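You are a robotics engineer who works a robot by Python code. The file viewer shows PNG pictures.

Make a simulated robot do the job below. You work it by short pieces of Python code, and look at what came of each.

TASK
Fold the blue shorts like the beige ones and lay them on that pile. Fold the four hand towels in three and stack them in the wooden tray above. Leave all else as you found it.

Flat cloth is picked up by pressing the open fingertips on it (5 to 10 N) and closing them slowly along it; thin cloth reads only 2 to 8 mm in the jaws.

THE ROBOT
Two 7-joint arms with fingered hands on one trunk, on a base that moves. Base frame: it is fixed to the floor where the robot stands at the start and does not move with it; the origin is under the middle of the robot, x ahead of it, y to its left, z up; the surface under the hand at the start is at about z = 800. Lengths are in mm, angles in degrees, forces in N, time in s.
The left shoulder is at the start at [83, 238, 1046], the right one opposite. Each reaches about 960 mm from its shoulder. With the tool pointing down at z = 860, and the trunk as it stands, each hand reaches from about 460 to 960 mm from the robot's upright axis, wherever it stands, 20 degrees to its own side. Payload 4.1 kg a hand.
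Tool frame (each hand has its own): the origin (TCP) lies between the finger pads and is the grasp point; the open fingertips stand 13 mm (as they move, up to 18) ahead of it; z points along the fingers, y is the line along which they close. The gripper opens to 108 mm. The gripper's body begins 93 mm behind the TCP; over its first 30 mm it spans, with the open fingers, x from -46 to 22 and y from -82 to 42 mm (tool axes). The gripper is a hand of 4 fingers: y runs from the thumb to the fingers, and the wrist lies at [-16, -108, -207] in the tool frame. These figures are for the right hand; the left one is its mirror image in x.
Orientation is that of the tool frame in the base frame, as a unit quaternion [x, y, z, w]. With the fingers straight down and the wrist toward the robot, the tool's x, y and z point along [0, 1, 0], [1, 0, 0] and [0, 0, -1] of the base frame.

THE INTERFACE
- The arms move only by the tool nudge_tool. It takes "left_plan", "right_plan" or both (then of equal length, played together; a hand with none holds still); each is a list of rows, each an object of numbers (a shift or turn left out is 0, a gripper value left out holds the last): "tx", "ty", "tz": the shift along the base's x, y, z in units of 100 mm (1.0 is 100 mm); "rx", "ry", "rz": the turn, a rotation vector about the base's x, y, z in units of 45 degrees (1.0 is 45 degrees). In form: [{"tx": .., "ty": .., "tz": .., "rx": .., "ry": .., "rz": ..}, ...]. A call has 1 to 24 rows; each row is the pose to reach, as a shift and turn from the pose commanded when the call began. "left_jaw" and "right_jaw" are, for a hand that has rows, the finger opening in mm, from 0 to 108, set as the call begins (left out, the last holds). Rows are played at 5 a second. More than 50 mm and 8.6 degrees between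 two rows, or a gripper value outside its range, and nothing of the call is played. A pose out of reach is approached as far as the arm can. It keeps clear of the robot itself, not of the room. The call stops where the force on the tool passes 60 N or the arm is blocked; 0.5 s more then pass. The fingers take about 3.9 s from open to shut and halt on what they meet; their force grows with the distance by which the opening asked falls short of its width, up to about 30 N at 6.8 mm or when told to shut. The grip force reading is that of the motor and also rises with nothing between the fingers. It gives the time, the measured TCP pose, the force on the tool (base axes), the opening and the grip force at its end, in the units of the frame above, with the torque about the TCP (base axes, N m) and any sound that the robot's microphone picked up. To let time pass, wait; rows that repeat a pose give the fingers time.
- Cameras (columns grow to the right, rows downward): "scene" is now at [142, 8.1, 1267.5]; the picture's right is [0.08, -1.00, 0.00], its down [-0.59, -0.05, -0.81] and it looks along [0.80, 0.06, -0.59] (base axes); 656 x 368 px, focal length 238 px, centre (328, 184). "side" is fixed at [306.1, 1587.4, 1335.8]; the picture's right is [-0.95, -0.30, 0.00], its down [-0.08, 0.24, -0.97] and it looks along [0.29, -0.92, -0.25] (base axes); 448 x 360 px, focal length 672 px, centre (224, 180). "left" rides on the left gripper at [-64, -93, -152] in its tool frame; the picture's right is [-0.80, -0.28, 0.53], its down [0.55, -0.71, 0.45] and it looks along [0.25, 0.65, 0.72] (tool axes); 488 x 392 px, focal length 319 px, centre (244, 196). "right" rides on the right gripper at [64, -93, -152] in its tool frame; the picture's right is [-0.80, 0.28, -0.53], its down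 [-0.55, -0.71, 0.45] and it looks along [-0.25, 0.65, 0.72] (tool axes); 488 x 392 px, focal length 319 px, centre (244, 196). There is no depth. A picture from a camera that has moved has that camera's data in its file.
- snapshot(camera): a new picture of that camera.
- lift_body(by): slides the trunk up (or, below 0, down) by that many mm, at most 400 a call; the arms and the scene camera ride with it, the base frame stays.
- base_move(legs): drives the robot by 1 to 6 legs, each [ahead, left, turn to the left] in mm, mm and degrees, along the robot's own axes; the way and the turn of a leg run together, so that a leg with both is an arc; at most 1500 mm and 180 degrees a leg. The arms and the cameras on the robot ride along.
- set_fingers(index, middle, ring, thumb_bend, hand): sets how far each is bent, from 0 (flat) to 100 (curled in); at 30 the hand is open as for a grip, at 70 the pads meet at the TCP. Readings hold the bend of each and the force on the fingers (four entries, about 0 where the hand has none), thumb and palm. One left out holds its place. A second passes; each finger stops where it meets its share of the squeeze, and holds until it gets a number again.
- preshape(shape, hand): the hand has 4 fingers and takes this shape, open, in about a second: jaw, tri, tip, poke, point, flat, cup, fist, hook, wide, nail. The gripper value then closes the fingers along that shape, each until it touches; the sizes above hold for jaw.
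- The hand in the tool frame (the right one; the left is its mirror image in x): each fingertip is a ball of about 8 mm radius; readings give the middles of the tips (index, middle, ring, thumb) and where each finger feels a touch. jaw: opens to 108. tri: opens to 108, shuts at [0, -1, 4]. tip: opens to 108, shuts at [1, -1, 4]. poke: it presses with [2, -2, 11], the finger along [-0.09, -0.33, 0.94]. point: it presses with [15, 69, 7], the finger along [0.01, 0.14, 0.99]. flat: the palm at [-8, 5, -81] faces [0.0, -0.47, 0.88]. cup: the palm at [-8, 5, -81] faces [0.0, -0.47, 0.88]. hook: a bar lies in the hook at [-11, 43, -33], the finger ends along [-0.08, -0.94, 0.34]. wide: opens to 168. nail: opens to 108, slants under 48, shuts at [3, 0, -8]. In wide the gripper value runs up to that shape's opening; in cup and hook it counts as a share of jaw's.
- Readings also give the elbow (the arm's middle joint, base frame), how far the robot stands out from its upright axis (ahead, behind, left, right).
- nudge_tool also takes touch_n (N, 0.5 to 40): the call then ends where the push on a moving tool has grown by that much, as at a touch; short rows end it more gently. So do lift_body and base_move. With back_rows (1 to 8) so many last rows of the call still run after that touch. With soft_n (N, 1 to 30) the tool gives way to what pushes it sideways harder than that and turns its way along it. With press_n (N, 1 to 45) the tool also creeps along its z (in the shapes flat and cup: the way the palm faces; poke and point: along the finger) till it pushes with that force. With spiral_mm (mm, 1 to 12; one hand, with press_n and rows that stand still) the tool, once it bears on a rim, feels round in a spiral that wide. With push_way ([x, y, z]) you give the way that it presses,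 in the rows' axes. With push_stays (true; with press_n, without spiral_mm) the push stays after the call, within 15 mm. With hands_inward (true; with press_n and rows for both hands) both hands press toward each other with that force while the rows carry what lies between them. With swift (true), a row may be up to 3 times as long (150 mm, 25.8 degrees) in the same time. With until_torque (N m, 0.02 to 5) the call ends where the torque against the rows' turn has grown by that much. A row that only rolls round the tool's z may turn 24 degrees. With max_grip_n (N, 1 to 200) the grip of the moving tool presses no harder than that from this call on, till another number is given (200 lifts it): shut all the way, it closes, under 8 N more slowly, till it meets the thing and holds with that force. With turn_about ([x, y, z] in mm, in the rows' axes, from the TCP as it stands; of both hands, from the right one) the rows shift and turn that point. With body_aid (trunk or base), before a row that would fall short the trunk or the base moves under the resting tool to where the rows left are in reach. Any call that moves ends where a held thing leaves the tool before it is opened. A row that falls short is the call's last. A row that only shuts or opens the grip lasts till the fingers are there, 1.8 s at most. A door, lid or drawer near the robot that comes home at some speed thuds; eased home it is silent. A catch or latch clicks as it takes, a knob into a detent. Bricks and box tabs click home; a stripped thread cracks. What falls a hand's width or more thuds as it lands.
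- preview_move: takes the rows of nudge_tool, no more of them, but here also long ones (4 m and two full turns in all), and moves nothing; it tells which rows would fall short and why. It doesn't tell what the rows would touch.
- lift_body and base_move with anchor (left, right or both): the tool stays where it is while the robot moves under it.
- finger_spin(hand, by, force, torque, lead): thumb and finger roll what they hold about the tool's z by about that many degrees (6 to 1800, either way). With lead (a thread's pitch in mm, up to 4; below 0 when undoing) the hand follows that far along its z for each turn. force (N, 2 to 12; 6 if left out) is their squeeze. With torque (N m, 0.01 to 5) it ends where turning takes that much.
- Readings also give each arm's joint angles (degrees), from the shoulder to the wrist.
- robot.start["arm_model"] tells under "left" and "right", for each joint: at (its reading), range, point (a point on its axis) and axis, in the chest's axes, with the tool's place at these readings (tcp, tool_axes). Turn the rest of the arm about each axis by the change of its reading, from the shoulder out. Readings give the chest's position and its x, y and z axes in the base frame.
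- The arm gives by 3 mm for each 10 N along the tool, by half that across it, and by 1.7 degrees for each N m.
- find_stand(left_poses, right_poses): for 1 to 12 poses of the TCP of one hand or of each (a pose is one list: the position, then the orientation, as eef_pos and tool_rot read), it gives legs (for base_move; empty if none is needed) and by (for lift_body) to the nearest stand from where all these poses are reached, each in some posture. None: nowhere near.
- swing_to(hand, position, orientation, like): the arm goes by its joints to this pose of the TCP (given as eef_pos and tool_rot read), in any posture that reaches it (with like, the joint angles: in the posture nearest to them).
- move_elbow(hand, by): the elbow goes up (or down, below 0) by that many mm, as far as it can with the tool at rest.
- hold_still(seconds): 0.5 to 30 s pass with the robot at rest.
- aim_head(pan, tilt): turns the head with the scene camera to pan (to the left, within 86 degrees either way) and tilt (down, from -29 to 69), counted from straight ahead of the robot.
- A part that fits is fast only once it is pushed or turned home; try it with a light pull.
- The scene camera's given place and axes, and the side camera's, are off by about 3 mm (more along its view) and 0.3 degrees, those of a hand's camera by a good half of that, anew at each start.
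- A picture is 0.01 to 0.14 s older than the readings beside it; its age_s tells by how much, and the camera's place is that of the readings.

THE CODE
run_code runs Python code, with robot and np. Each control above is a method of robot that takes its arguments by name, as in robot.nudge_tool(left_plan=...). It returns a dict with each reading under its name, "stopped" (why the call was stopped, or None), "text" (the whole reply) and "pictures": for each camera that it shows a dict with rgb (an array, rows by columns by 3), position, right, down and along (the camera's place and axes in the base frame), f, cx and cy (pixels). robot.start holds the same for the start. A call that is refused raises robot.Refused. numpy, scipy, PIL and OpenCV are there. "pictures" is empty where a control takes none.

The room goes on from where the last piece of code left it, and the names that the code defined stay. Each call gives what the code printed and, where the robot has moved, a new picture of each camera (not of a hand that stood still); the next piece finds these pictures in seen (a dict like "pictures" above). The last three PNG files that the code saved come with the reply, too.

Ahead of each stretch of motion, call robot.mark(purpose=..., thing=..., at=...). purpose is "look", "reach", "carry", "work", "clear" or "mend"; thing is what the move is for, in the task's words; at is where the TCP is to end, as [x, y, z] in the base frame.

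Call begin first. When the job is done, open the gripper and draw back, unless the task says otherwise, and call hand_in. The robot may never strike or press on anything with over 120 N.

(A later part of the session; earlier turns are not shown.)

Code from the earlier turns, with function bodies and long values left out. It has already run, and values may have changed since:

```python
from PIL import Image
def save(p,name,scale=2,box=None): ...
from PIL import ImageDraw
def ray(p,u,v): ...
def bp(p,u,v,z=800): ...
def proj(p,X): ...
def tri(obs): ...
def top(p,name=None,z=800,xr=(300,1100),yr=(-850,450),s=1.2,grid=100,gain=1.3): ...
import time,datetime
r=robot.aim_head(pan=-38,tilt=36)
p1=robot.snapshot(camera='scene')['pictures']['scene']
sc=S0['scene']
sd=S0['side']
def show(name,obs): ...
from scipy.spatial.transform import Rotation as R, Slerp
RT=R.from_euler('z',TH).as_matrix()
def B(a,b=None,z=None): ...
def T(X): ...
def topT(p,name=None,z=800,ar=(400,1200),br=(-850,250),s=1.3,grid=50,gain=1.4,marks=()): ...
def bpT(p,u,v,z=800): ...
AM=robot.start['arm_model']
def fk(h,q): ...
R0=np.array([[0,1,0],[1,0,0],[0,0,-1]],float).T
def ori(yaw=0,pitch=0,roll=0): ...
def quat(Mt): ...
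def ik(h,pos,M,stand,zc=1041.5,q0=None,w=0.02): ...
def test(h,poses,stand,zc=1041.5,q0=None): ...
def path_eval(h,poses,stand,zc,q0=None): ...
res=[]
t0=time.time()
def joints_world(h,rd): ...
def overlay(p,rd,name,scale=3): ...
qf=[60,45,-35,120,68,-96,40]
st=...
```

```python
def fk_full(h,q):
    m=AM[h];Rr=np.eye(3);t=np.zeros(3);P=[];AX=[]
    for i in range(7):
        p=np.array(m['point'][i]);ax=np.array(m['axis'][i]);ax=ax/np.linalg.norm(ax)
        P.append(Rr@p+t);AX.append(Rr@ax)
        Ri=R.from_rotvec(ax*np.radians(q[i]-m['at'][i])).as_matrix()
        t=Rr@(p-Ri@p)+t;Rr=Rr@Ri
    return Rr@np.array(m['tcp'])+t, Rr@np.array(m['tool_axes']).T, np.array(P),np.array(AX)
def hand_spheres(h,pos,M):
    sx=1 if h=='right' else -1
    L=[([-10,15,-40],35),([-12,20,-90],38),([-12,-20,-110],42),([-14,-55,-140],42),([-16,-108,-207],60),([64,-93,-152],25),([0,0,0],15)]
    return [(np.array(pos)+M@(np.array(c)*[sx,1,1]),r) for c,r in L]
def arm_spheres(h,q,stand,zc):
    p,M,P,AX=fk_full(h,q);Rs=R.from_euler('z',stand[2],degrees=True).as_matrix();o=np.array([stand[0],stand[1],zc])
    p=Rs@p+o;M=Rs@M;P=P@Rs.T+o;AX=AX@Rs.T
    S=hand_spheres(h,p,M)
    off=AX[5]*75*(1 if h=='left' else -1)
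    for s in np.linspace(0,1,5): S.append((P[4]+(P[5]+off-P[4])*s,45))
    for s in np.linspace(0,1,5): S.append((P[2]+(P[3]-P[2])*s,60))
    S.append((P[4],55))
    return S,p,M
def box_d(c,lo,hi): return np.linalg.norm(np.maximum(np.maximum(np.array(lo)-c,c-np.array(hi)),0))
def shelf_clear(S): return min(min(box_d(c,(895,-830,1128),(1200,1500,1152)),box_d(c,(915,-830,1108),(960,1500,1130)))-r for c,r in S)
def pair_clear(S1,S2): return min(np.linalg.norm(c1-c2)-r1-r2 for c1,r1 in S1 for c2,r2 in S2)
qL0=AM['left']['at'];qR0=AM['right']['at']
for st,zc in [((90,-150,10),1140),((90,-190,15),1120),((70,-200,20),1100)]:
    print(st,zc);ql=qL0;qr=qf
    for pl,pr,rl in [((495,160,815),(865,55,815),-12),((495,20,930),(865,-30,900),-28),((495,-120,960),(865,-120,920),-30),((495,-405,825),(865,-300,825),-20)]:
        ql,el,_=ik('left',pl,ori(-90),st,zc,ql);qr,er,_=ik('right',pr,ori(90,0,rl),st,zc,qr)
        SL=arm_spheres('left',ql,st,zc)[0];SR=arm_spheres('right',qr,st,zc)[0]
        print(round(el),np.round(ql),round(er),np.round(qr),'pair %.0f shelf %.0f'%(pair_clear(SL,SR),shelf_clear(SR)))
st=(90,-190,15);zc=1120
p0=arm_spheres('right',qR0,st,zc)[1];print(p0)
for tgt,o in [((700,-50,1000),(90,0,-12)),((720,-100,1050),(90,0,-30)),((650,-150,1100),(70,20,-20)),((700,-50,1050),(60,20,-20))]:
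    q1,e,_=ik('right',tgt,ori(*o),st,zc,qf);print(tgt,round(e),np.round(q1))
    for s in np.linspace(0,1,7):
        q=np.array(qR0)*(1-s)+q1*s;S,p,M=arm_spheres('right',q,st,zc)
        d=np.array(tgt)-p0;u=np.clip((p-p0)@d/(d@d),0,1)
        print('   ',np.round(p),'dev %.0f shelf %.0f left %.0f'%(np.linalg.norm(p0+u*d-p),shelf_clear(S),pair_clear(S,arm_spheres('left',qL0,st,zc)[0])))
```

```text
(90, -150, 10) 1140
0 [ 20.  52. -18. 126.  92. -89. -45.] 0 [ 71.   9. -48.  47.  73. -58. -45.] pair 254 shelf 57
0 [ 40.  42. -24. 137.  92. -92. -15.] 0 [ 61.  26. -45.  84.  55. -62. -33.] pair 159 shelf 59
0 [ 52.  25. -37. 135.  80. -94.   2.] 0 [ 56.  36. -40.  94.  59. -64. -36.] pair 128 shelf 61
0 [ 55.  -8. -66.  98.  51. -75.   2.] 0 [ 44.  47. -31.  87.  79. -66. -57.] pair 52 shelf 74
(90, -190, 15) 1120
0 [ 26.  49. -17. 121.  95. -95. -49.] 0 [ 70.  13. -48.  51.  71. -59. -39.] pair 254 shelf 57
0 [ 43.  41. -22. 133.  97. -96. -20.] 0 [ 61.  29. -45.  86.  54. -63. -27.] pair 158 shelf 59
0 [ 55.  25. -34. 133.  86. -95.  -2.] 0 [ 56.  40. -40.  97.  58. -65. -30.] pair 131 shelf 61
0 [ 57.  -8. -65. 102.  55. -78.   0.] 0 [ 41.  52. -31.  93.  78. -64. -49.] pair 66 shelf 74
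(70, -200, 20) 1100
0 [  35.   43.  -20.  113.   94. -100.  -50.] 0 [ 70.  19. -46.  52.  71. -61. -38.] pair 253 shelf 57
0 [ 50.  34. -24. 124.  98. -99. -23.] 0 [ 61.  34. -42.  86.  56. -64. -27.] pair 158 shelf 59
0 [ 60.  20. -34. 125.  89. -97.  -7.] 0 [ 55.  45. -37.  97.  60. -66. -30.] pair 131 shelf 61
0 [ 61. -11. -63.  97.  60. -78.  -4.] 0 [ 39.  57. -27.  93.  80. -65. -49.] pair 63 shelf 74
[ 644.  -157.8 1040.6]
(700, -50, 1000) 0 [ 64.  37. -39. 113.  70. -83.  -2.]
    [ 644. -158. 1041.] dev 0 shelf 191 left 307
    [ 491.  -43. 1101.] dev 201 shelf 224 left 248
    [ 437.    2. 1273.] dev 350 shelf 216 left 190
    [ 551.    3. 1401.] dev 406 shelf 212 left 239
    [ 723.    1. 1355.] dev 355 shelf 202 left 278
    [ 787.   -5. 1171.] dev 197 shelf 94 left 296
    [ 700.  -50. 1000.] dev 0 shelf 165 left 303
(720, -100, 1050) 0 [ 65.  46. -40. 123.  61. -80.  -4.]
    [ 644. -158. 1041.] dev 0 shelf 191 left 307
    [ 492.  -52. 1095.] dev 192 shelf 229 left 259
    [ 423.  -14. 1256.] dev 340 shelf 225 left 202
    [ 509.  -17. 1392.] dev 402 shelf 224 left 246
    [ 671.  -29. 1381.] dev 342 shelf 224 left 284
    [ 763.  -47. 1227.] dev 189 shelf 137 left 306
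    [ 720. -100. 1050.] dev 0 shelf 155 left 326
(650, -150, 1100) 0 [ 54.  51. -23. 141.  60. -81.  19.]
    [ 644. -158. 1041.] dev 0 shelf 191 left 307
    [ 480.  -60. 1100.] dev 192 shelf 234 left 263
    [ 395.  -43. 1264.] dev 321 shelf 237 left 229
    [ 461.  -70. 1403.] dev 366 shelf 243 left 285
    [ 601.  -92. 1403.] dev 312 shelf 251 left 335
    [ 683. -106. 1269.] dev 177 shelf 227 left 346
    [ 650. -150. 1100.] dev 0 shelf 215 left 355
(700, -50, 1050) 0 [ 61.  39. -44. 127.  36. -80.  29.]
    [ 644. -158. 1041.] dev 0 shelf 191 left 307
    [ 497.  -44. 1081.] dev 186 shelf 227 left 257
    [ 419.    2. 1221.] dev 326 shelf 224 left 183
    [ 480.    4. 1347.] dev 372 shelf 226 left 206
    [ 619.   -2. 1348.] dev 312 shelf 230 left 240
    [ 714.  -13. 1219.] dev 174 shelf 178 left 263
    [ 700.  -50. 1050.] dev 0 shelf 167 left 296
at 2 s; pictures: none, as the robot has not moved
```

```python
LAST=dict(r)
def upd(r):
    for k in r:
        if k not in('pictures','text'): LAST[k]=r[k]
    return r
def stand_now():
    x,y,hd=LAST['robot x, y, heading'];t=T([x,y,0]);return (t[0],t[1],hd-8.8),LAST['chest position'][2]
def pose(h):
    return T(LAST[h+'_eef_pos']), RT.T@R.from_quat(LAST[h+'_tool_rot']).as_matrix()
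def ypr(M):
    e=R.from_matrix(M@R0.T).as_euler('ZXY',degrees=True);return np.round([e[0],-e[2],e[1]],1)
def brief(r=None):
    if r is not None: upd(r);print('stopped:',r['stopped'],'| t',r.get('clock'), {k:v for k,v in r.items() if 'sound' in k or 'heard' in k})
    for h in('left','right'):
        p,M=pose(h)
        print(h,np.round(p,1),'ypr',ypr(M),'F',np.round(T(LAST[h+'_ft_force']),1),'gap',LAST[h+'_finger_gap'],'grip',LAST[h+'_grip_force'],'ff',LAST[h+'_finger forces'],'q',np.round(LAST[h+'_joint angles']))
    st,zc=stand_now();print('stand',np.round(st,1),zc)
brief()
st,zc=stand_now()
tg=(640,-90,960);o=(66,0,-12)
q1,e,P=ik('right',tg,ori(*o),st,zc,qf);print(q1,e)
robot.mark(purpose="reach",thing="blue shorts",at=B(*tg).tolist())
try:
    r=robot.swing_to(hand='right',position=B(*tg).tolist(),orientation=quat(ori(*o)).tolist(),like=q1.tolist())
    print(r['text']);brief(r)
except robot.Refused as ex: print('refused',ex)
```

```text
left [612.  283.4 960.1] ypr [-8.8 -0.2 -0.1] F [-0.9 -0.5 -1. ] gap 107.5 grip 0.0 ff [0.0, 0.0, 0.0, 0.0, 0.1, 0.1] q [ 36.  74.  -9. 131.  68. -95.  51.]
right [ 527.4 -193.9  958.1] ypr [-8.8 -0.1 -0.1] F [0.1 0.1 0. ] gap 107.9 grip 0.1 ff [0.0, 0.1, 0.1, 0.0, 0.0, 0.0] q [  83.   57.  -52.  116. -112.   96. -107.]
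stand [ 0.9  1.7 -8.5] 1041.5
[ 70.5  33.2 -38.7 106.   71.8 -84.4  -1.9] 0.006223910507889469
clock: 6.8
left_eef_pos: [561.2, 373.9, 960.3]
left_tool_rot: [0.707, 0.707, -0.002, -0.001]
left_ft_force: [-0.1, -0.4, 0.0]
left_torque: [0.02, -0.07, -0.16]
left_finger_gap: 107.5
left_grip_force: 0.0
left_shape: jaw
left_bend: [30.0, 30.0, 30.0, 30.0]
left_finger forces: [0.0, 0.0, 0.0, 0.1, 0.0, 0.1]
left_fingertips: [[-8.8, 61.0, 3.6], [9.9, 62.2, 3.9], [28.4, 61.4, -0.4], [6.5, -61.0, 1.6]]
left_joint angles: [35.7, 73.6, -8.8, 131.0, 67.6, -94.6, 51.1]
left_elbow: [234.0, 587.0, 989.0]
right_eef_pos: [645.9, 9.3, 960.1]
right_tool_rot: [0.132, 0.986, -0.012, 0.103]
right_ft_force: [0.1, 0.5, 1.9]
right_torque: [-0.11, 0.1, -0.07]
right_finger_gap: 107.9
right_grip_force: 0.0
right_shape: jaw
right_bend: [30.0, 30.0, 30.0, 30.0]
right_finger forces: [0.0, 0.0, 0.1, 0.0, 0.1, 0.0]
right_fingertips: [[8.7, 60.9, 3.8], [-9.6, 62.4, 4.5], [-28.1, 62.2, 0.2], [-6.5, -61.0, 2.0]]
right_joint angles: [70.9, 33.7, -39.0, 107.5, 72.1, -83.9, -0.7]
right_elbow: [451.0, -350.0, 988.0]
trunk travel left (down, up): [-548.0, 392.0]
robot x, y, heading: [0.6, 1.8, 0.3]
stands out: [700.0, 290.0, 670.0, 420.0]
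chest position: [4.1, 1.2, 1041.4]
chest axes: [[1.0, 0.0, -0.004], [0.0, 1.0, -0.0013], [0.004, 0.0013, 1.0]]
head pan, tilt: [-38.0, 36.1]
stopped: None | t 6.8 {}
left [611.8 283.6 960.3] ypr [-8.8 -0.2 -0.1] F [-0.2 -0.4  0. ] gap 107.5 grip 0.0 ff [0.0, 0.0, 0.0, 0.1, 0.0, 0.1] q [ 36.  74.  -9. 131.  68. -95.  51.]
right [639.7 -89.6 960.1] ypr [ 65.9   0.2 -11.9] F [0.2 0.5 1.9] gap 107.9 grip 0.0 ff [0.0, 0.0, 0.1, 0.0, 0.1, 0.0] q [ 71.  34. -39. 108.  72. -84.  -1.]
stand [ 0.9  1.7 -8.5] 1041.4
at 7 s; pictures: scene, right, side
```

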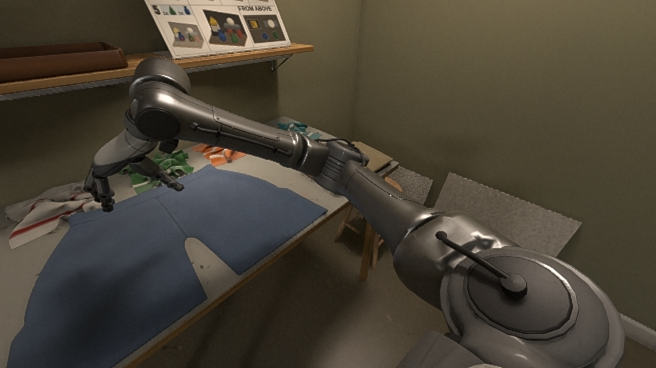

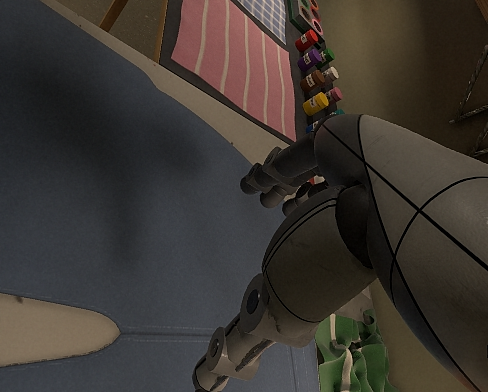

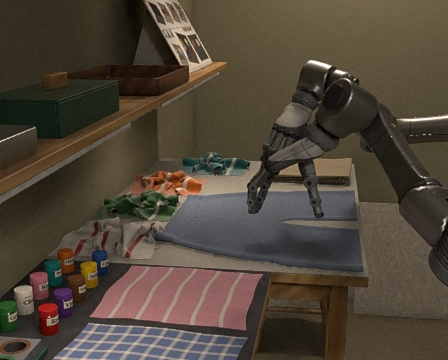

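```python
def drive(a,b,psi,**kw):
    st,_=stand_now();th=np.radians(psi-st[2])
    d=R.from_euler('z',-st[2],degrees=True).apply([a-st[0],b-st[1],0])[:2]
    if abs(th)>1e-3:
        V=np.array([[np.sin(th),-(1-np.cos(th))],[1-np.cos(th),np.sin(th)]])/th;d=np.linalg.solve(V,d)
    r=robot.base_move(legs=[[float(d[0]),float(d[1]),float(np.degrees(th))]],**kw);upd(r);return r
robot.mark(purpose="reach",thing="blue shorts",at=B(495,160,815).tolist())
r=drive(90,-190,15);brief(r)
r=robot.lift_body(by=80);brief(r)
r=robot.aim_head(pan=-10,tilt=45);upd(r)
def snap(c): return robot.snapshot(camera=c)['pictures'][c]
p=snap('scene');topT(p,'a.png',z=804)
```

```text
stopped: None | t 8.9 {}
left [538.6 306.6 960.3] ypr [14.5 -0.2 -0.1] F [ 0.  -0.4 -1.4] gap 107.5 grip 0.1 ff [0.0, 0.1, 0.0, 0.1, 0.0, 0.0] q [ 36.  74.  -9. 131.  68. -95.  51.]
right [712.2 -25.6 960.2] ypr [ 89.3   0.1 -11.9] F [0.2 2.5 2.2] gap 107.9 grip 0.1 ff [0.0, 0.0, 0.1, 0.1, 0.1, 0.1] q [ 71.  34. -39. 107.  72. -84.  -1.]
stand [  88.5 -195.4   14.7] 1041.4
stopped: None | t 10.4 {}
left [ 539.2  306.8 1039.3] ypr [14.5 -0.2 -0.1] F [ 0.  -1.8 -0.5] gap 107.5 grip 0.0 ff [0.0, 0.0, 0.0, 0.1, 0.1, 0.1] q [ 35.  73.  -9. 131.  67. -95.  51.]
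right [ 711.9  -24.9 1039.3] ypr [ 89.3   0.1 -11.9] F [-0.2  0.9  1.3] gap 107.9 grip 0.0 ff [0.1, 0.0, 0.0, 0.1, 0.0, 0.0] q [ 71.  34. -39. 108.  72. -84.  -1.]
stand [  88.6 -195.6   14.7] 1123.3
at 12 s; pictures: scene, right, left, side, a.png
```

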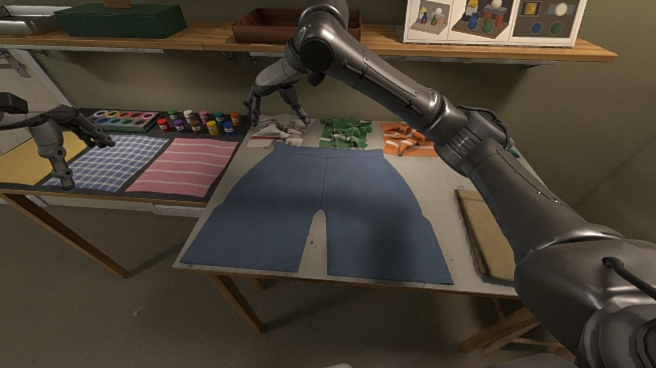

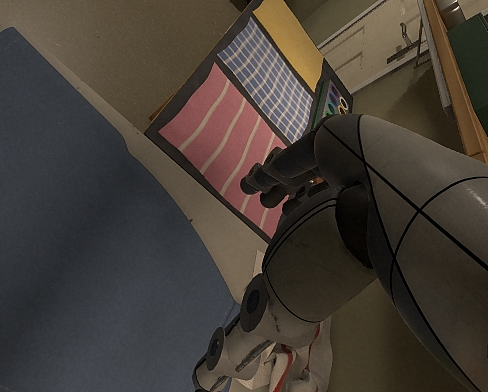

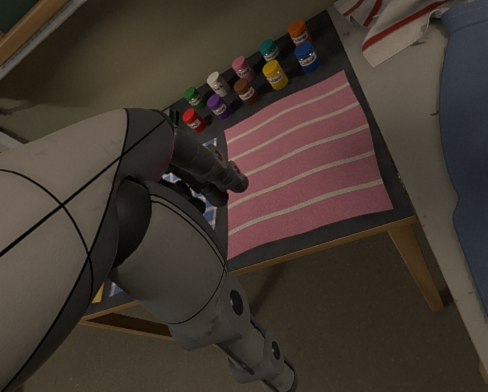

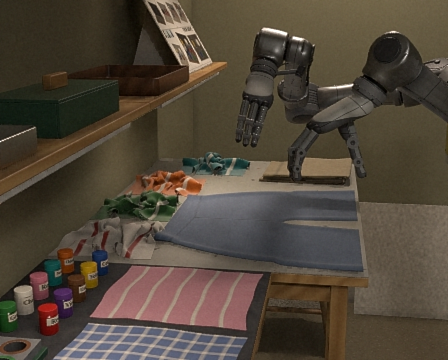

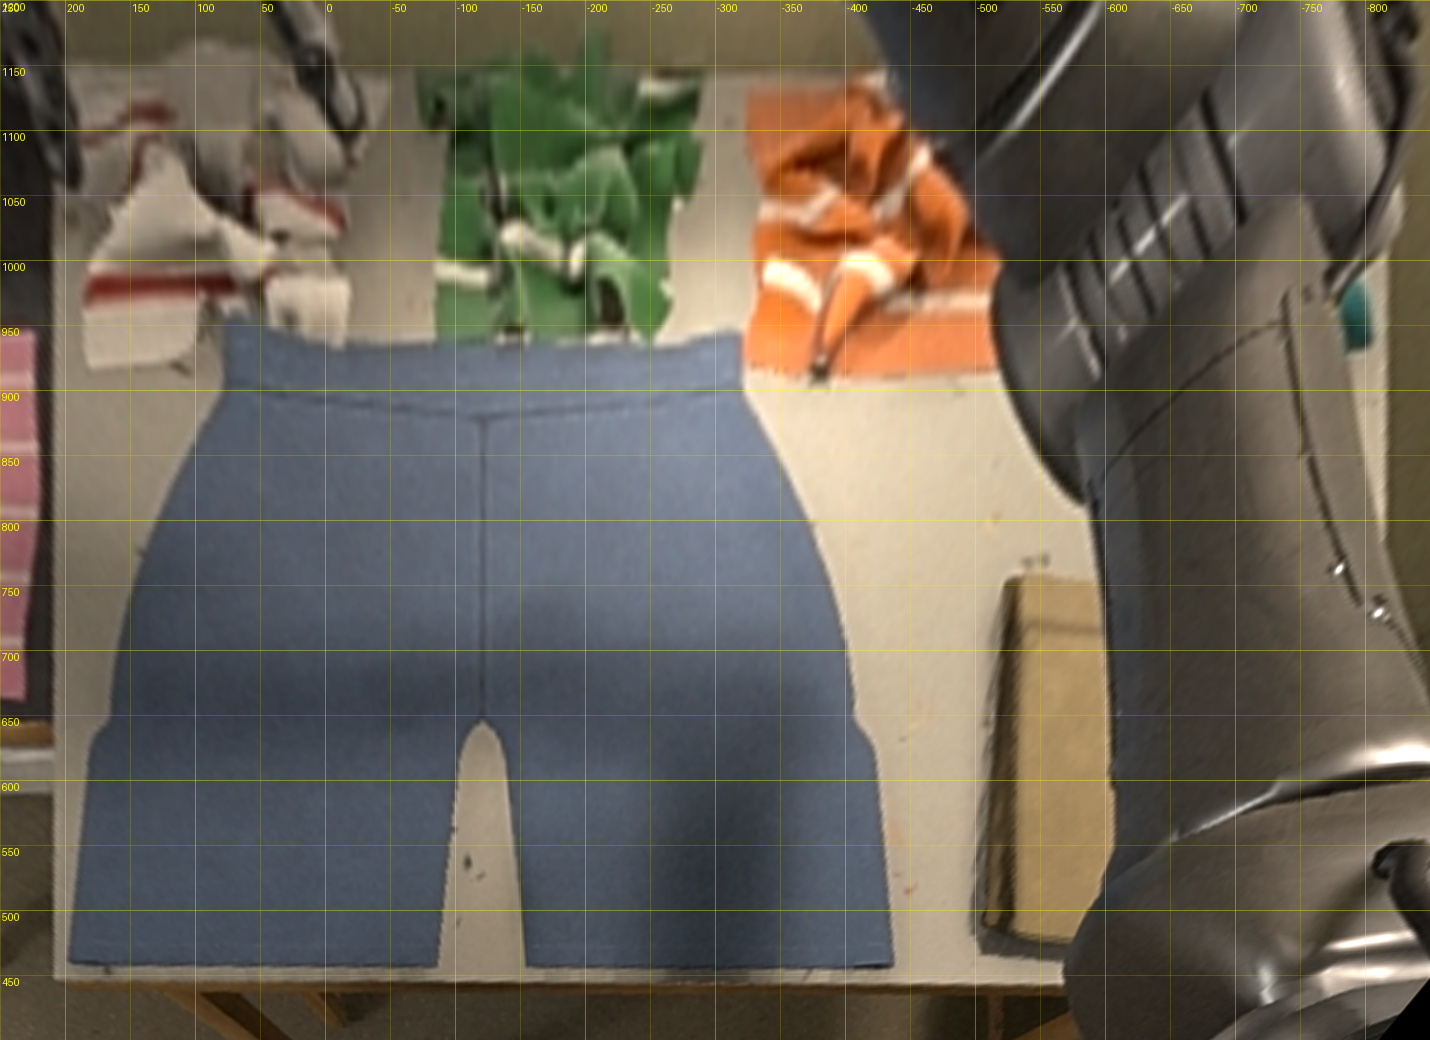

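```python
from scipy.interpolate import PchipInterpolator
def asM(o): return o if isinstance(o,np.ndarray) and o.shape==(3,3) else ori(*o)
def sample(wps,step=40,ang=7.5,n=None,smooth=True,ease=True):
    """wps: {hand:[(pos,ori),...]} equal counts, table frame, from the present pose. returns {hand:[(pos,M)]}"""
    hs=list(wps);K=len(wps[hs[0]]);P={};Ms={}
    for h in hs:
        p0,M0=pose(h);P[h]=[p0];Ms[h]=[M0]
        for p,o in wps[h]:
            P[h].append(np.array(p,float) if p is not None else P[h][-1]);Ms[h].append(asM(o) if o is not None else Ms[h][-1])
        P[h]=np.array(P[h])
    d=[max(max(np.linalg.norm(P[h][i+1]-P[h][i])/step,np.degrees(R.from_matrix(Ms[h][i+1]@Ms[h][i].T).magnitude())/ang) for h in hs)+1e-3 for i in range(K)]
    t=np.r_[0,np.cumsum(d)]
    N=n or max(1,int(np.ceil(t[-1])))
    while True:
        u=np.arange(1,N+1)/N
        if ease and N>=4:
            w=np.ones(N);w[-1]=.5;w[0]=.7;u=np.cumsum(w)/w.sum()
        ts=np.clip(u*t[-1],0,t[-1]);out={};ok=True
        for h in hs:
            pp=PchipInterpolator(t,P[h])(ts) if smooth and K>1 else np.stack([np.interp(ts,t,P[h][:,j]) for j in range(3)],1)
            mm=Slerp(t,R.from_matrix(np.array(Ms[h])))(ts).as_matrix()
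            out[h]=list(zip(pp,mm))
            allp=np.vstack([P[h][0],pp]);allm=[Ms[h][0]]+list(mm)
            if np.max(np.linalg.norm(np.diff(allp,axis=0),axis=1))>48: ok=False
            if max(np.degrees(R.from_matrix(allm[i+1]@allm[i].T).magnitude()) for i in range(N))>8.3: ok=False
        if ok: return out
        N+=1
def rows_of(h,seq,ref=None):
    p0,M0=ref or pose(h);rows=[]
    for p,M in seq:
        d=B(p-p0)/100;rv=np.degrees(RT@R.from_matrix(M@M0.T).as_rotvec())/45
        rows.append(dict(tx=float(d[0]),ty=float(d[1]),tz=float(d[2]),rx=float(rv[0]),ry=float(rv[1]),rz=float(rv[2])))
    return rows
def model_check(seqs,verbose=False):
    st,zc=stand_now();q={h:np.array(LAST[h+'_joint angles']) for h in('left','right')}
    N=len(next(iter(seqs.values())));sc_=pc=999;em=0
    for i in list(range(1,N,2))+[N-1]:
        S={}
        for h in q:
            if h in seqs:
                q[h],e,_=ik(h,seqs[h][i][0],seqs[h][i][1],st,zc,q[h]);em=max(em,e)
            S[h]=arm_spheres(h,q[h],st,zc)[0];sc_=min(sc_,shelf_clear(S[h]))
        pc=min(pc,pair_clear(S['left'],S['right']))
        if verbose: print(i,np.round(q['left']),np.round(q['right']))
    return dict(shelf=round(sc_),pair=round(pc),err=round(em))
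def play(seqs,jaw=None,dry=False,check=True,hold=0,min_shelf=10,**kw):
    if hold: seqs={h:s+[s[-1]]*hold for h,s in seqs.items()}
    N=len(next(iter(seqs.values())))
    if check:
        mc=model_check(seqs);idx=np.unique(np.round(np.linspace(0,N-1,min(N,24))).astype(int))
        pv=robot.preview_move(**{h+'_plan':rows_of(h,[s[i] for i in idx]) for h,s in seqs.items()})
        ok='every row is in reach' in pv['text']
        print(N,'rows',mc,'reach ok' if ok else pv['text'])
        if dry: return None
        if not ok or mc['shelf']<min_shelf: raise RuntimeError('not played')
    nch=int(np.ceil(N/24));bounds=np.round(np.linspace(0,N,nch+1)).astype(int);ref={h:pose(h) for h in seqs}
    for c in range(nch):
        a={h+'_plan':rows_of(h,s[bounds[c]:bounds[c+1]],ref[h]) for h,s in seqs.items()}
        if jaw is not None and c==0:
            for h in seqs:
                j=jaw.get(h) if isinstance(jaw,dict) else jaw
                if j is not None: a[h+'_jaw']=float(j)
        r=upd(robot.nudge_tool(**a,**kw))
        ref={h:s[bounds[c+1]-1] for h,s in seqs.items()}
        if r['stopped']: print('STOPPED',r['stopped']);break
    return r
def go(left=None,right=None,jaw=None,step=40,ang=7.5,n=None,smooth=True,**kw):
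    w={}
    if left is not None: w['left']=left
    if right is not None: w['right']=right
    return play(sample(w,step,ang,n,smooth),jaw,**kw)
robot.mark(purpose="reach",thing="blue shorts",at=B(490,148,822).tolist())
r=go(left=[((495,160,900),(-80,0,0)),((490,148,834),(-90,0,0))],right=[((850,30,900),(90,0,-12)),((875,38,835),(90,0,-8))],jaw=50)
brief(r);print(r['left_fingertips'],r['right_fingertips'])
```

```text
15 rows {'shelf': 19, 'pair': 227, 'err': 0} reach ok
stopped: None | t 15.7 {}
left [489.8 147.8 835.1] ypr [-90.    0.1  -0.1] F [ 0.3  0.2 -1.1] gap 50.8 grip 0.1 ff [0.0, 0.1, 0.1, 0.1, 0.0, 0.1] q [ 28.  54. -19. 125.  98. -91. -45.]
right [875.6  38.1 834.3] ypr [90.1 -0.1 -8.2] F [0.1 2.3 1. ] gap 50.4 grip 0.1 ff [0.1, 0.0, 0.0, 0.1, 0.0, 0.0] q [ 74.  13. -45.  46.  75. -63. -42.]
stand [  88.6 -195.6   14.7] 1121.3
[[-8.9, 31.9, 3.8], [10.4, 32.7, 3.8], [26.3, 33.0, -0.3], [3.3, -33.3, 3.0]] [[8.8, 33.2, 3.4], [-9.8, 31.9, 3.9], [-27.7, 33.5, -0.7], [-3.1, -34.0, 2.3]]
at 16 s; pictures: scene, right, left, side
```

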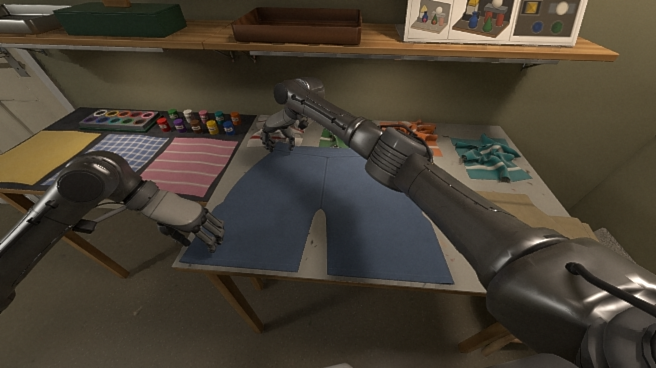

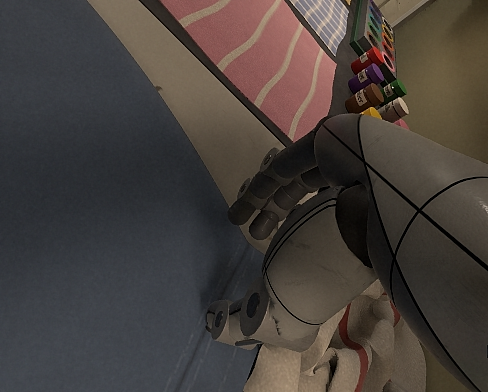

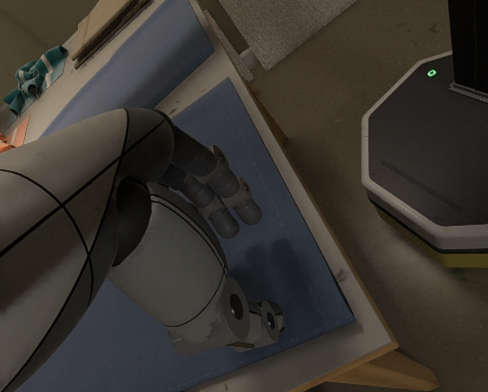

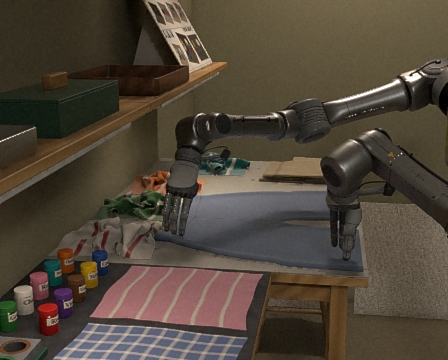

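```python
def still(hs,n): return {h+'_plan':[{}]*n for h in hs}
def shift_rows(d,n,extra=0):
    d=B(np.array(d,float))/100
    return [dict(tx=float(d[0]*s),ty=float(d[1]*s),tz=float(d[2]*s)) for s in list(np.arange(1,n+1)/n)+[1]*extra]
def zoom(cams,name='a.png',s=2,gain=1.5):
    ims=[Image.fromarray(np.clip(snap(c)['rgb']*float(gain),0,255).astype(np.uint8)) for c in cams]
    ims=[i.resize((int(i.width*s),int(i.height*s)),Image.LANCZOS) for i in ims]
    W=sum(i.width for i in ims);H=max(i.height for i in ims);o=Image.new('RGB',(W,H));x=0
    for i in ims: o.paste(i,(x,0));x+=i.width
    o.save(name)
t0=time.time()
r=robot.nudge_tool(**still(('left','right'),7),press_n=7);brief(r)
print(r['text'][:300])
r=robot.nudge_tool(left_plan=shift_rows((0,-22,0),9,2),right_plan=shift_rows((0,-22,0),9,2),left_jaw=0,right_jaw=0,press_n=7);brief(r)
print(r['left_fingertips'],r['right_fingertips'],time.time()-t0)
zoom(['left','right'],s=1.7)
```

```text
stopped: None | t 17.6 {}
left [489.5 147.1 817.1] ypr [-90.    0.1  -0.1] F [ 0.2 -0.9  0. ] gap 50.8 grip 0.1 ff [0.0, 0.0, 0.0, 0.0, 0.0, 0.0] q [ 26.  54. -20. 124.  96. -90. -47.]
right [876.5  38.3 825.3] ypr [90.   0.1 -8.2] F [0.1 2.2 1.9] gap 50.4 grip 0.0 ff [0.0, 0.0, 0.0, 0.0, 0.1, 0.2] q [ 73.  12. -45.  45.  75. -63. -44.]
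stand [  88.6 -195.6   14.7] 1121.3
clock: 17.6
left_eef_pos: [461.2, 220.2, 817.1]
left_tool_rot: [0.997, 0.077, -0.001, 0.001]
left_ft_force: [0.3, -0.9, 0.0]
left_mean force: [0.32, -0.17, -0.7]
left_torque: [0.13, -0.19, 0.02]
left_finger_gap: 50.8
left_grip_force: 0.1
left_shape: jaw
left_bend: [52.0, 52.0, 52.0, 51.0]
left_finge
stopped: None | t 20.3 {}
left [490.2 124.3 815.3] ypr [-90.    0.1   0.2] F [ 1.7 -2.7  6.1] gap 0.0 grip 21.9 ff [0.1, 0.1, 0.1, 0.0, 0.0, 0.0] q [ 27.  52. -22. 126.  94. -89. -44.]
right [876.5  15.6 821.1] ypr [89.9 -0.  -8.2] F [0.7 1.7 1.1] gap 0.0 grip 8.8 ff [0.1, 0.0, 0.0, 0.0, 0.0, 0.0] q [ 70.  16. -44.  50.  74. -64. -42.]
stand [  88.6 -195.6   14.7] 1121.4
[[-9.1, 2.1, 4.6], [9.2, 3.6, 5.5], [27.6, -0.1, 0.6], [-0.4, -14.5, 5.5]] [[9.3, 4.1, 5.6], [-10.3, 1.8, 3.7], [-26.9, 4.3, 0.1], [1.5, -3.7, 2.9]] 35.1036651134491
at 20 s; pictures: scene, right, left, side, a.png
```

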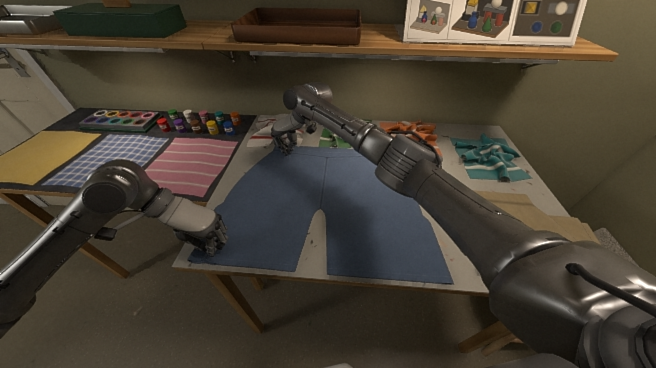

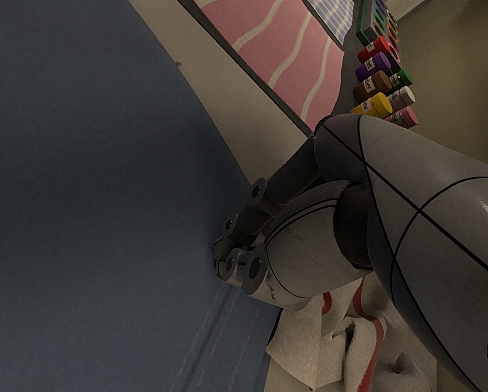

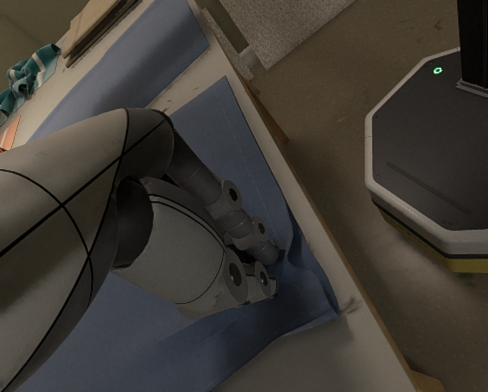

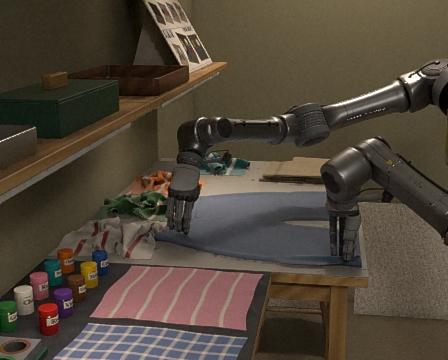

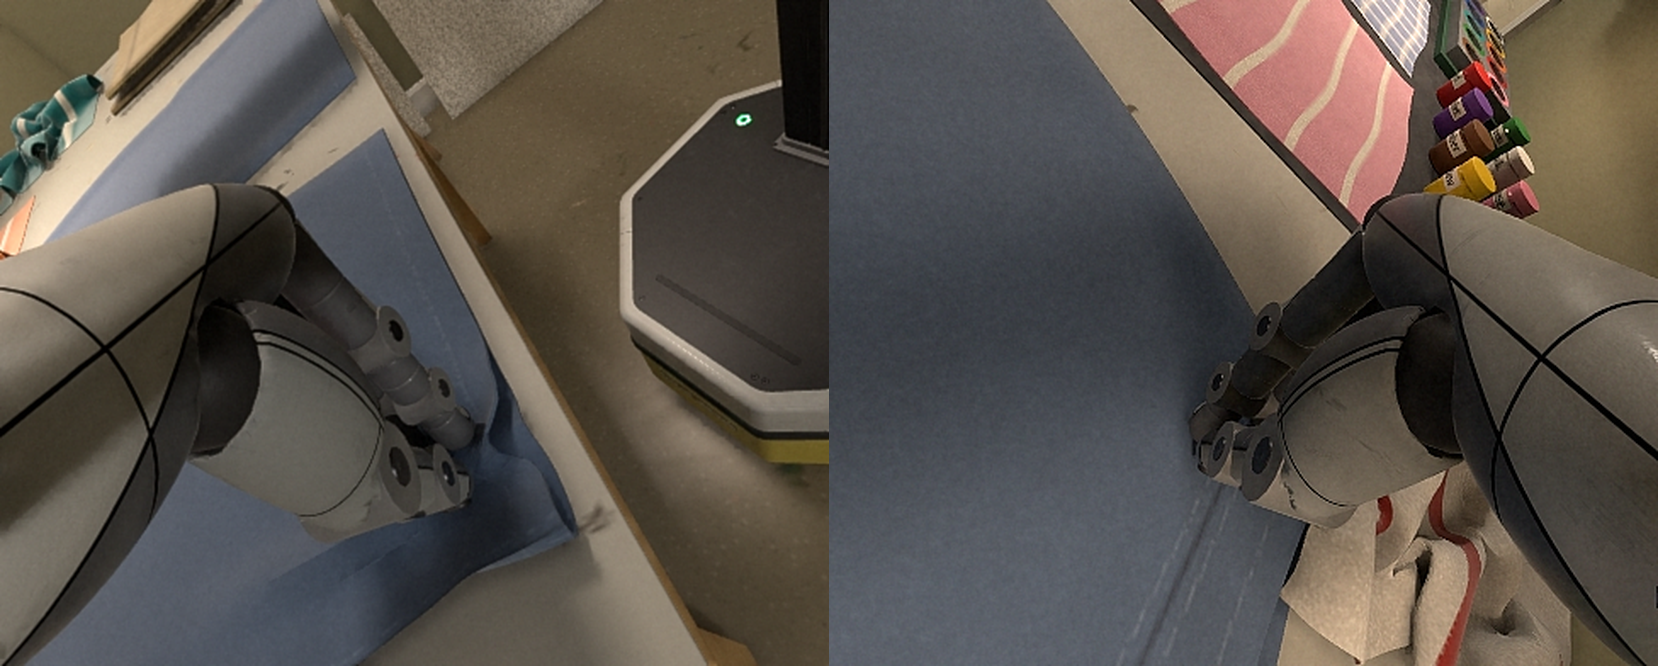

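```python
def tips(h):
    p,M=pose(h);return np.array([p+M@np.array(t) for t in LAST[h+'_fingertips']])
def side_by(ims,name):
    W=sum(i.width for i in ims);H=max(i.height for i in ims);o=Image.new('RGB',(W,H));x=0
    for i in ims: o.paste(i,(x,0));x+=i.width
    o.save(name)
side_by([topT(seen['left'],z=804,ar=(420,620),br=(50,250),s=4,grid=20,gain=1.8,marks=tips('left')),topT(seen['right'],z=804,ar=(780,980),br=(-50,150),s=4,grid=20,gain=1.8,marks=tips('right'))],'a.png')
save(seen['side'],'b.png',7,(140,190,380,290))
```

```text
at 20 s; pictures: a.png, b.png
```

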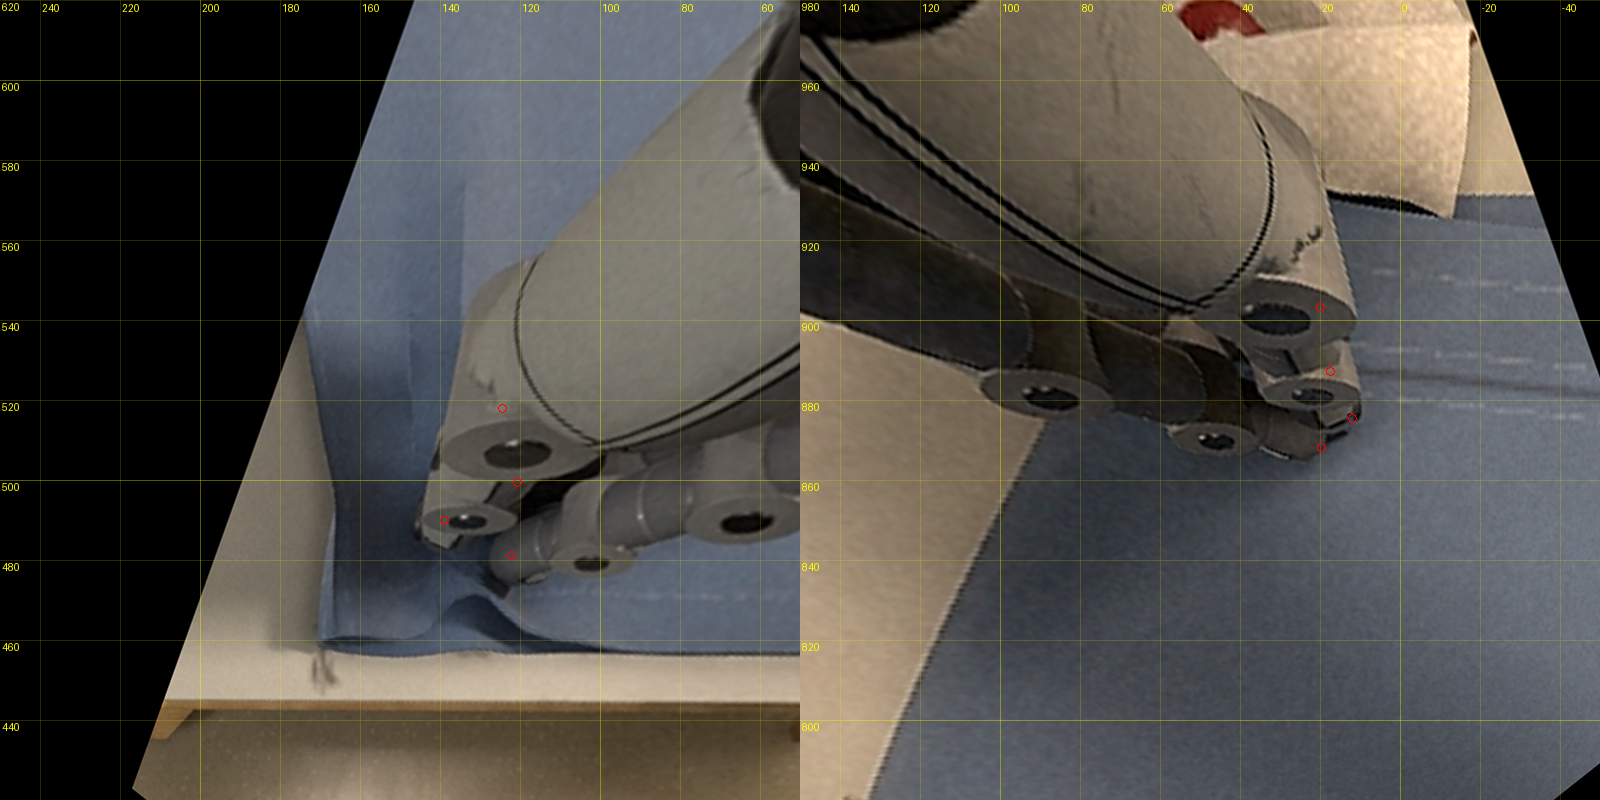

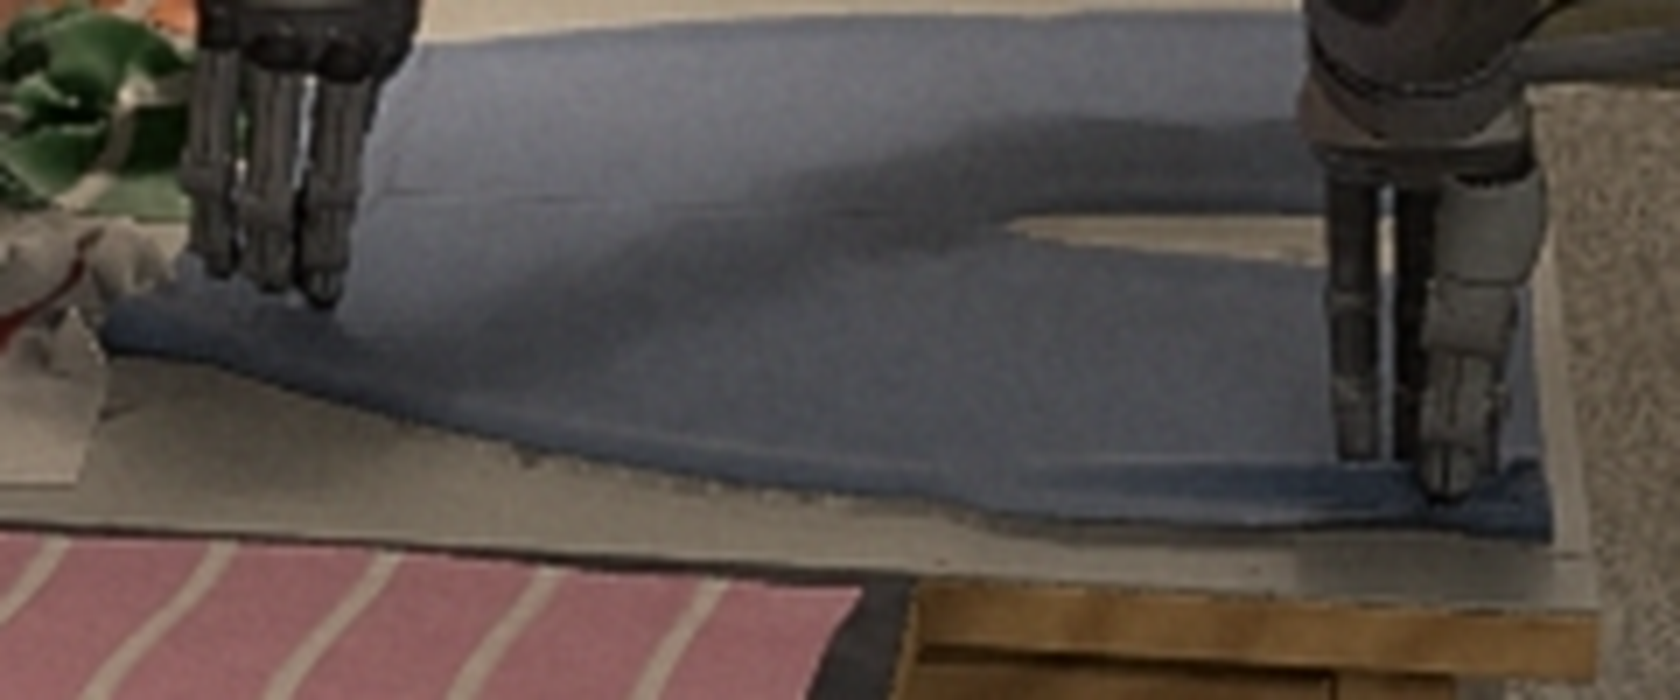

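```python
robot.mark(purpose="mend",thing="blue shorts",at=B(876,40,815).tolist())
r=go(right=[((876,30,827),None),((876,42,824),None)],jaw=54,n=9,check=False);brief(r)
r=robot.nudge_tool(right_plan=shift_rows((0,0,-16),4),touch_n=5);brief(r)
r=robot.nudge_tool(**still(('right',),3),press_n=7);brief(r)
```

```text
stopped: None | t 22.6 {}
left [490.2 124.9 813.9] ypr [-90.    0.1   0.1] F [ 1.7 -2.   5.2] gap 0.0 grip 29.7 ff [0.0, 0.0, 0.1, 0.0, 0.0, 0.1] q [ 27.  52. -22. 126.  94. -89. -44.]
right [876.3  42.  823.7] ypr [89.9 -0.  -8.2] F [0.5 1.3 1.5] gap 53.8 grip 0.1 ff [0.0, 0.1, 0.1, 0.1, 0.1, 0.0] q [ 74.  11. -44.  43.  75. -62. -44.]
stand [  88.6 -195.6   14.7] 1121.4
stopped: stopped in row 4 (right hand): the force on the tool changed by as much as was asked; the commanded pose now lies on the row's line, as far along as the tool got | t 23.9 {}
left [490.4 124.6 814.7] ypr [-90.    0.1  -0. ] F [ 1.5 -0.5 -0.3] gap 0.0 grip 30.3 ff [0.0, 0.1, 0.0, 0.1, 0.0, 0.0] q [ 27.  52. -22. 126.  94. -89. -44.]
right [876.9  42.5 815.8] ypr [89.9  0.1 -8.1] F [-0.5  0.7  2.7] gap 53.8 grip 0.1 ff [0.0, 0.0, 0.0, 0.0, 0.0, 0.0] q [ 74.  11. -44.  41.  75. -62. -46.]
stand [  88.6 -195.6   14.7] 1121.2
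stopped: None | t 25.1 {}
left [490.3 124.7 814.6] ypr [-90.    0.1  -0. ] F [ 1.8 -0.4  0. ] gap 0.0 grip 29.8 ff [0.0, 0.0, 0.0, 0.1, 0.0, 0.1] q [ 27.  52. -22. 126.  94. -89. -44.]
right [877.1  42.9 815.1] ypr [89.9  0.2 -8.2] F [-0.8  0.4  6.3] gap 53.5 grip 0.1 ff [0.0, 0.1, 0.0, 0.0, 0.1, 0.0] q [ 74.  10. -44.  41.  76. -62. -46.]
stand [  88.6 -195.6   14.7] 1121.4
at 25 s; pictures: scene, right, side
```

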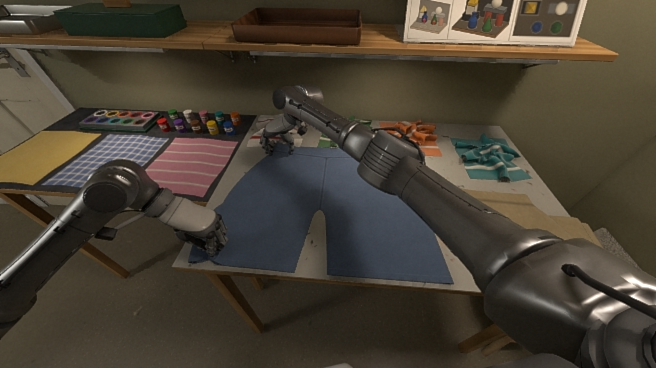

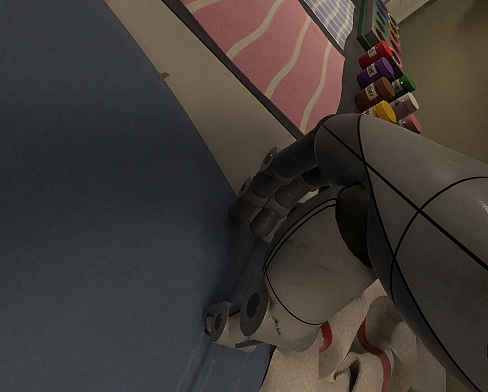

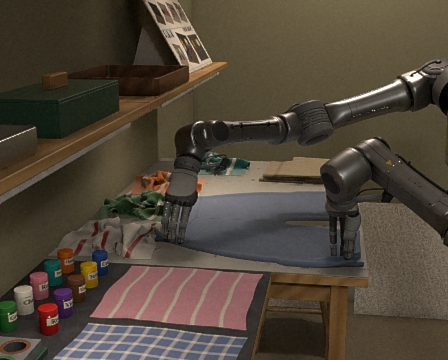

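```python
robot.mark(purpose="reach",thing="blue shorts",at=B(876,18,815).tolist())
r=robot.nudge_tool(right_plan=shift_rows((0,-24,0),10,2),right_jaw=0,press_n=7);brief(r)
print(r['right_fingertips'])
zoom(['right','side'],s=1.8)
```

```text
stopped: None | t 27.9 {}
left [490.4 124.6 814.7] ypr [-90.    0.1  -0. ] F [ 2.8 -0.7  0. ] gap 0.0 grip 29.9 ff [0.1, 0.1, 0.0, 0.0, 0.1, 0.0] q [ 27.  52. -22. 126.  94. -89. -44.]
right [876.7  19.3 816.2] ypr [89.9  0.1 -8.3] F [-1.5  1.7  7.6] gap 0.0 grip 29.5 ff [0.0, 0.0, 0.0, 0.1, 0.1, 0.0] q [ 70.  15. -44.  49.  74. -63. -43.]
stand [  88.6 -195.6   14.7] 1121.4
[[7.9, 7.3, 4.3], [-8.7, 5.3, 6.9], [-26.7, 1.1, 1.2], [1.2, -9.5, 4.1]]
at 28 s; pictures: scene, right, side, a.png
```

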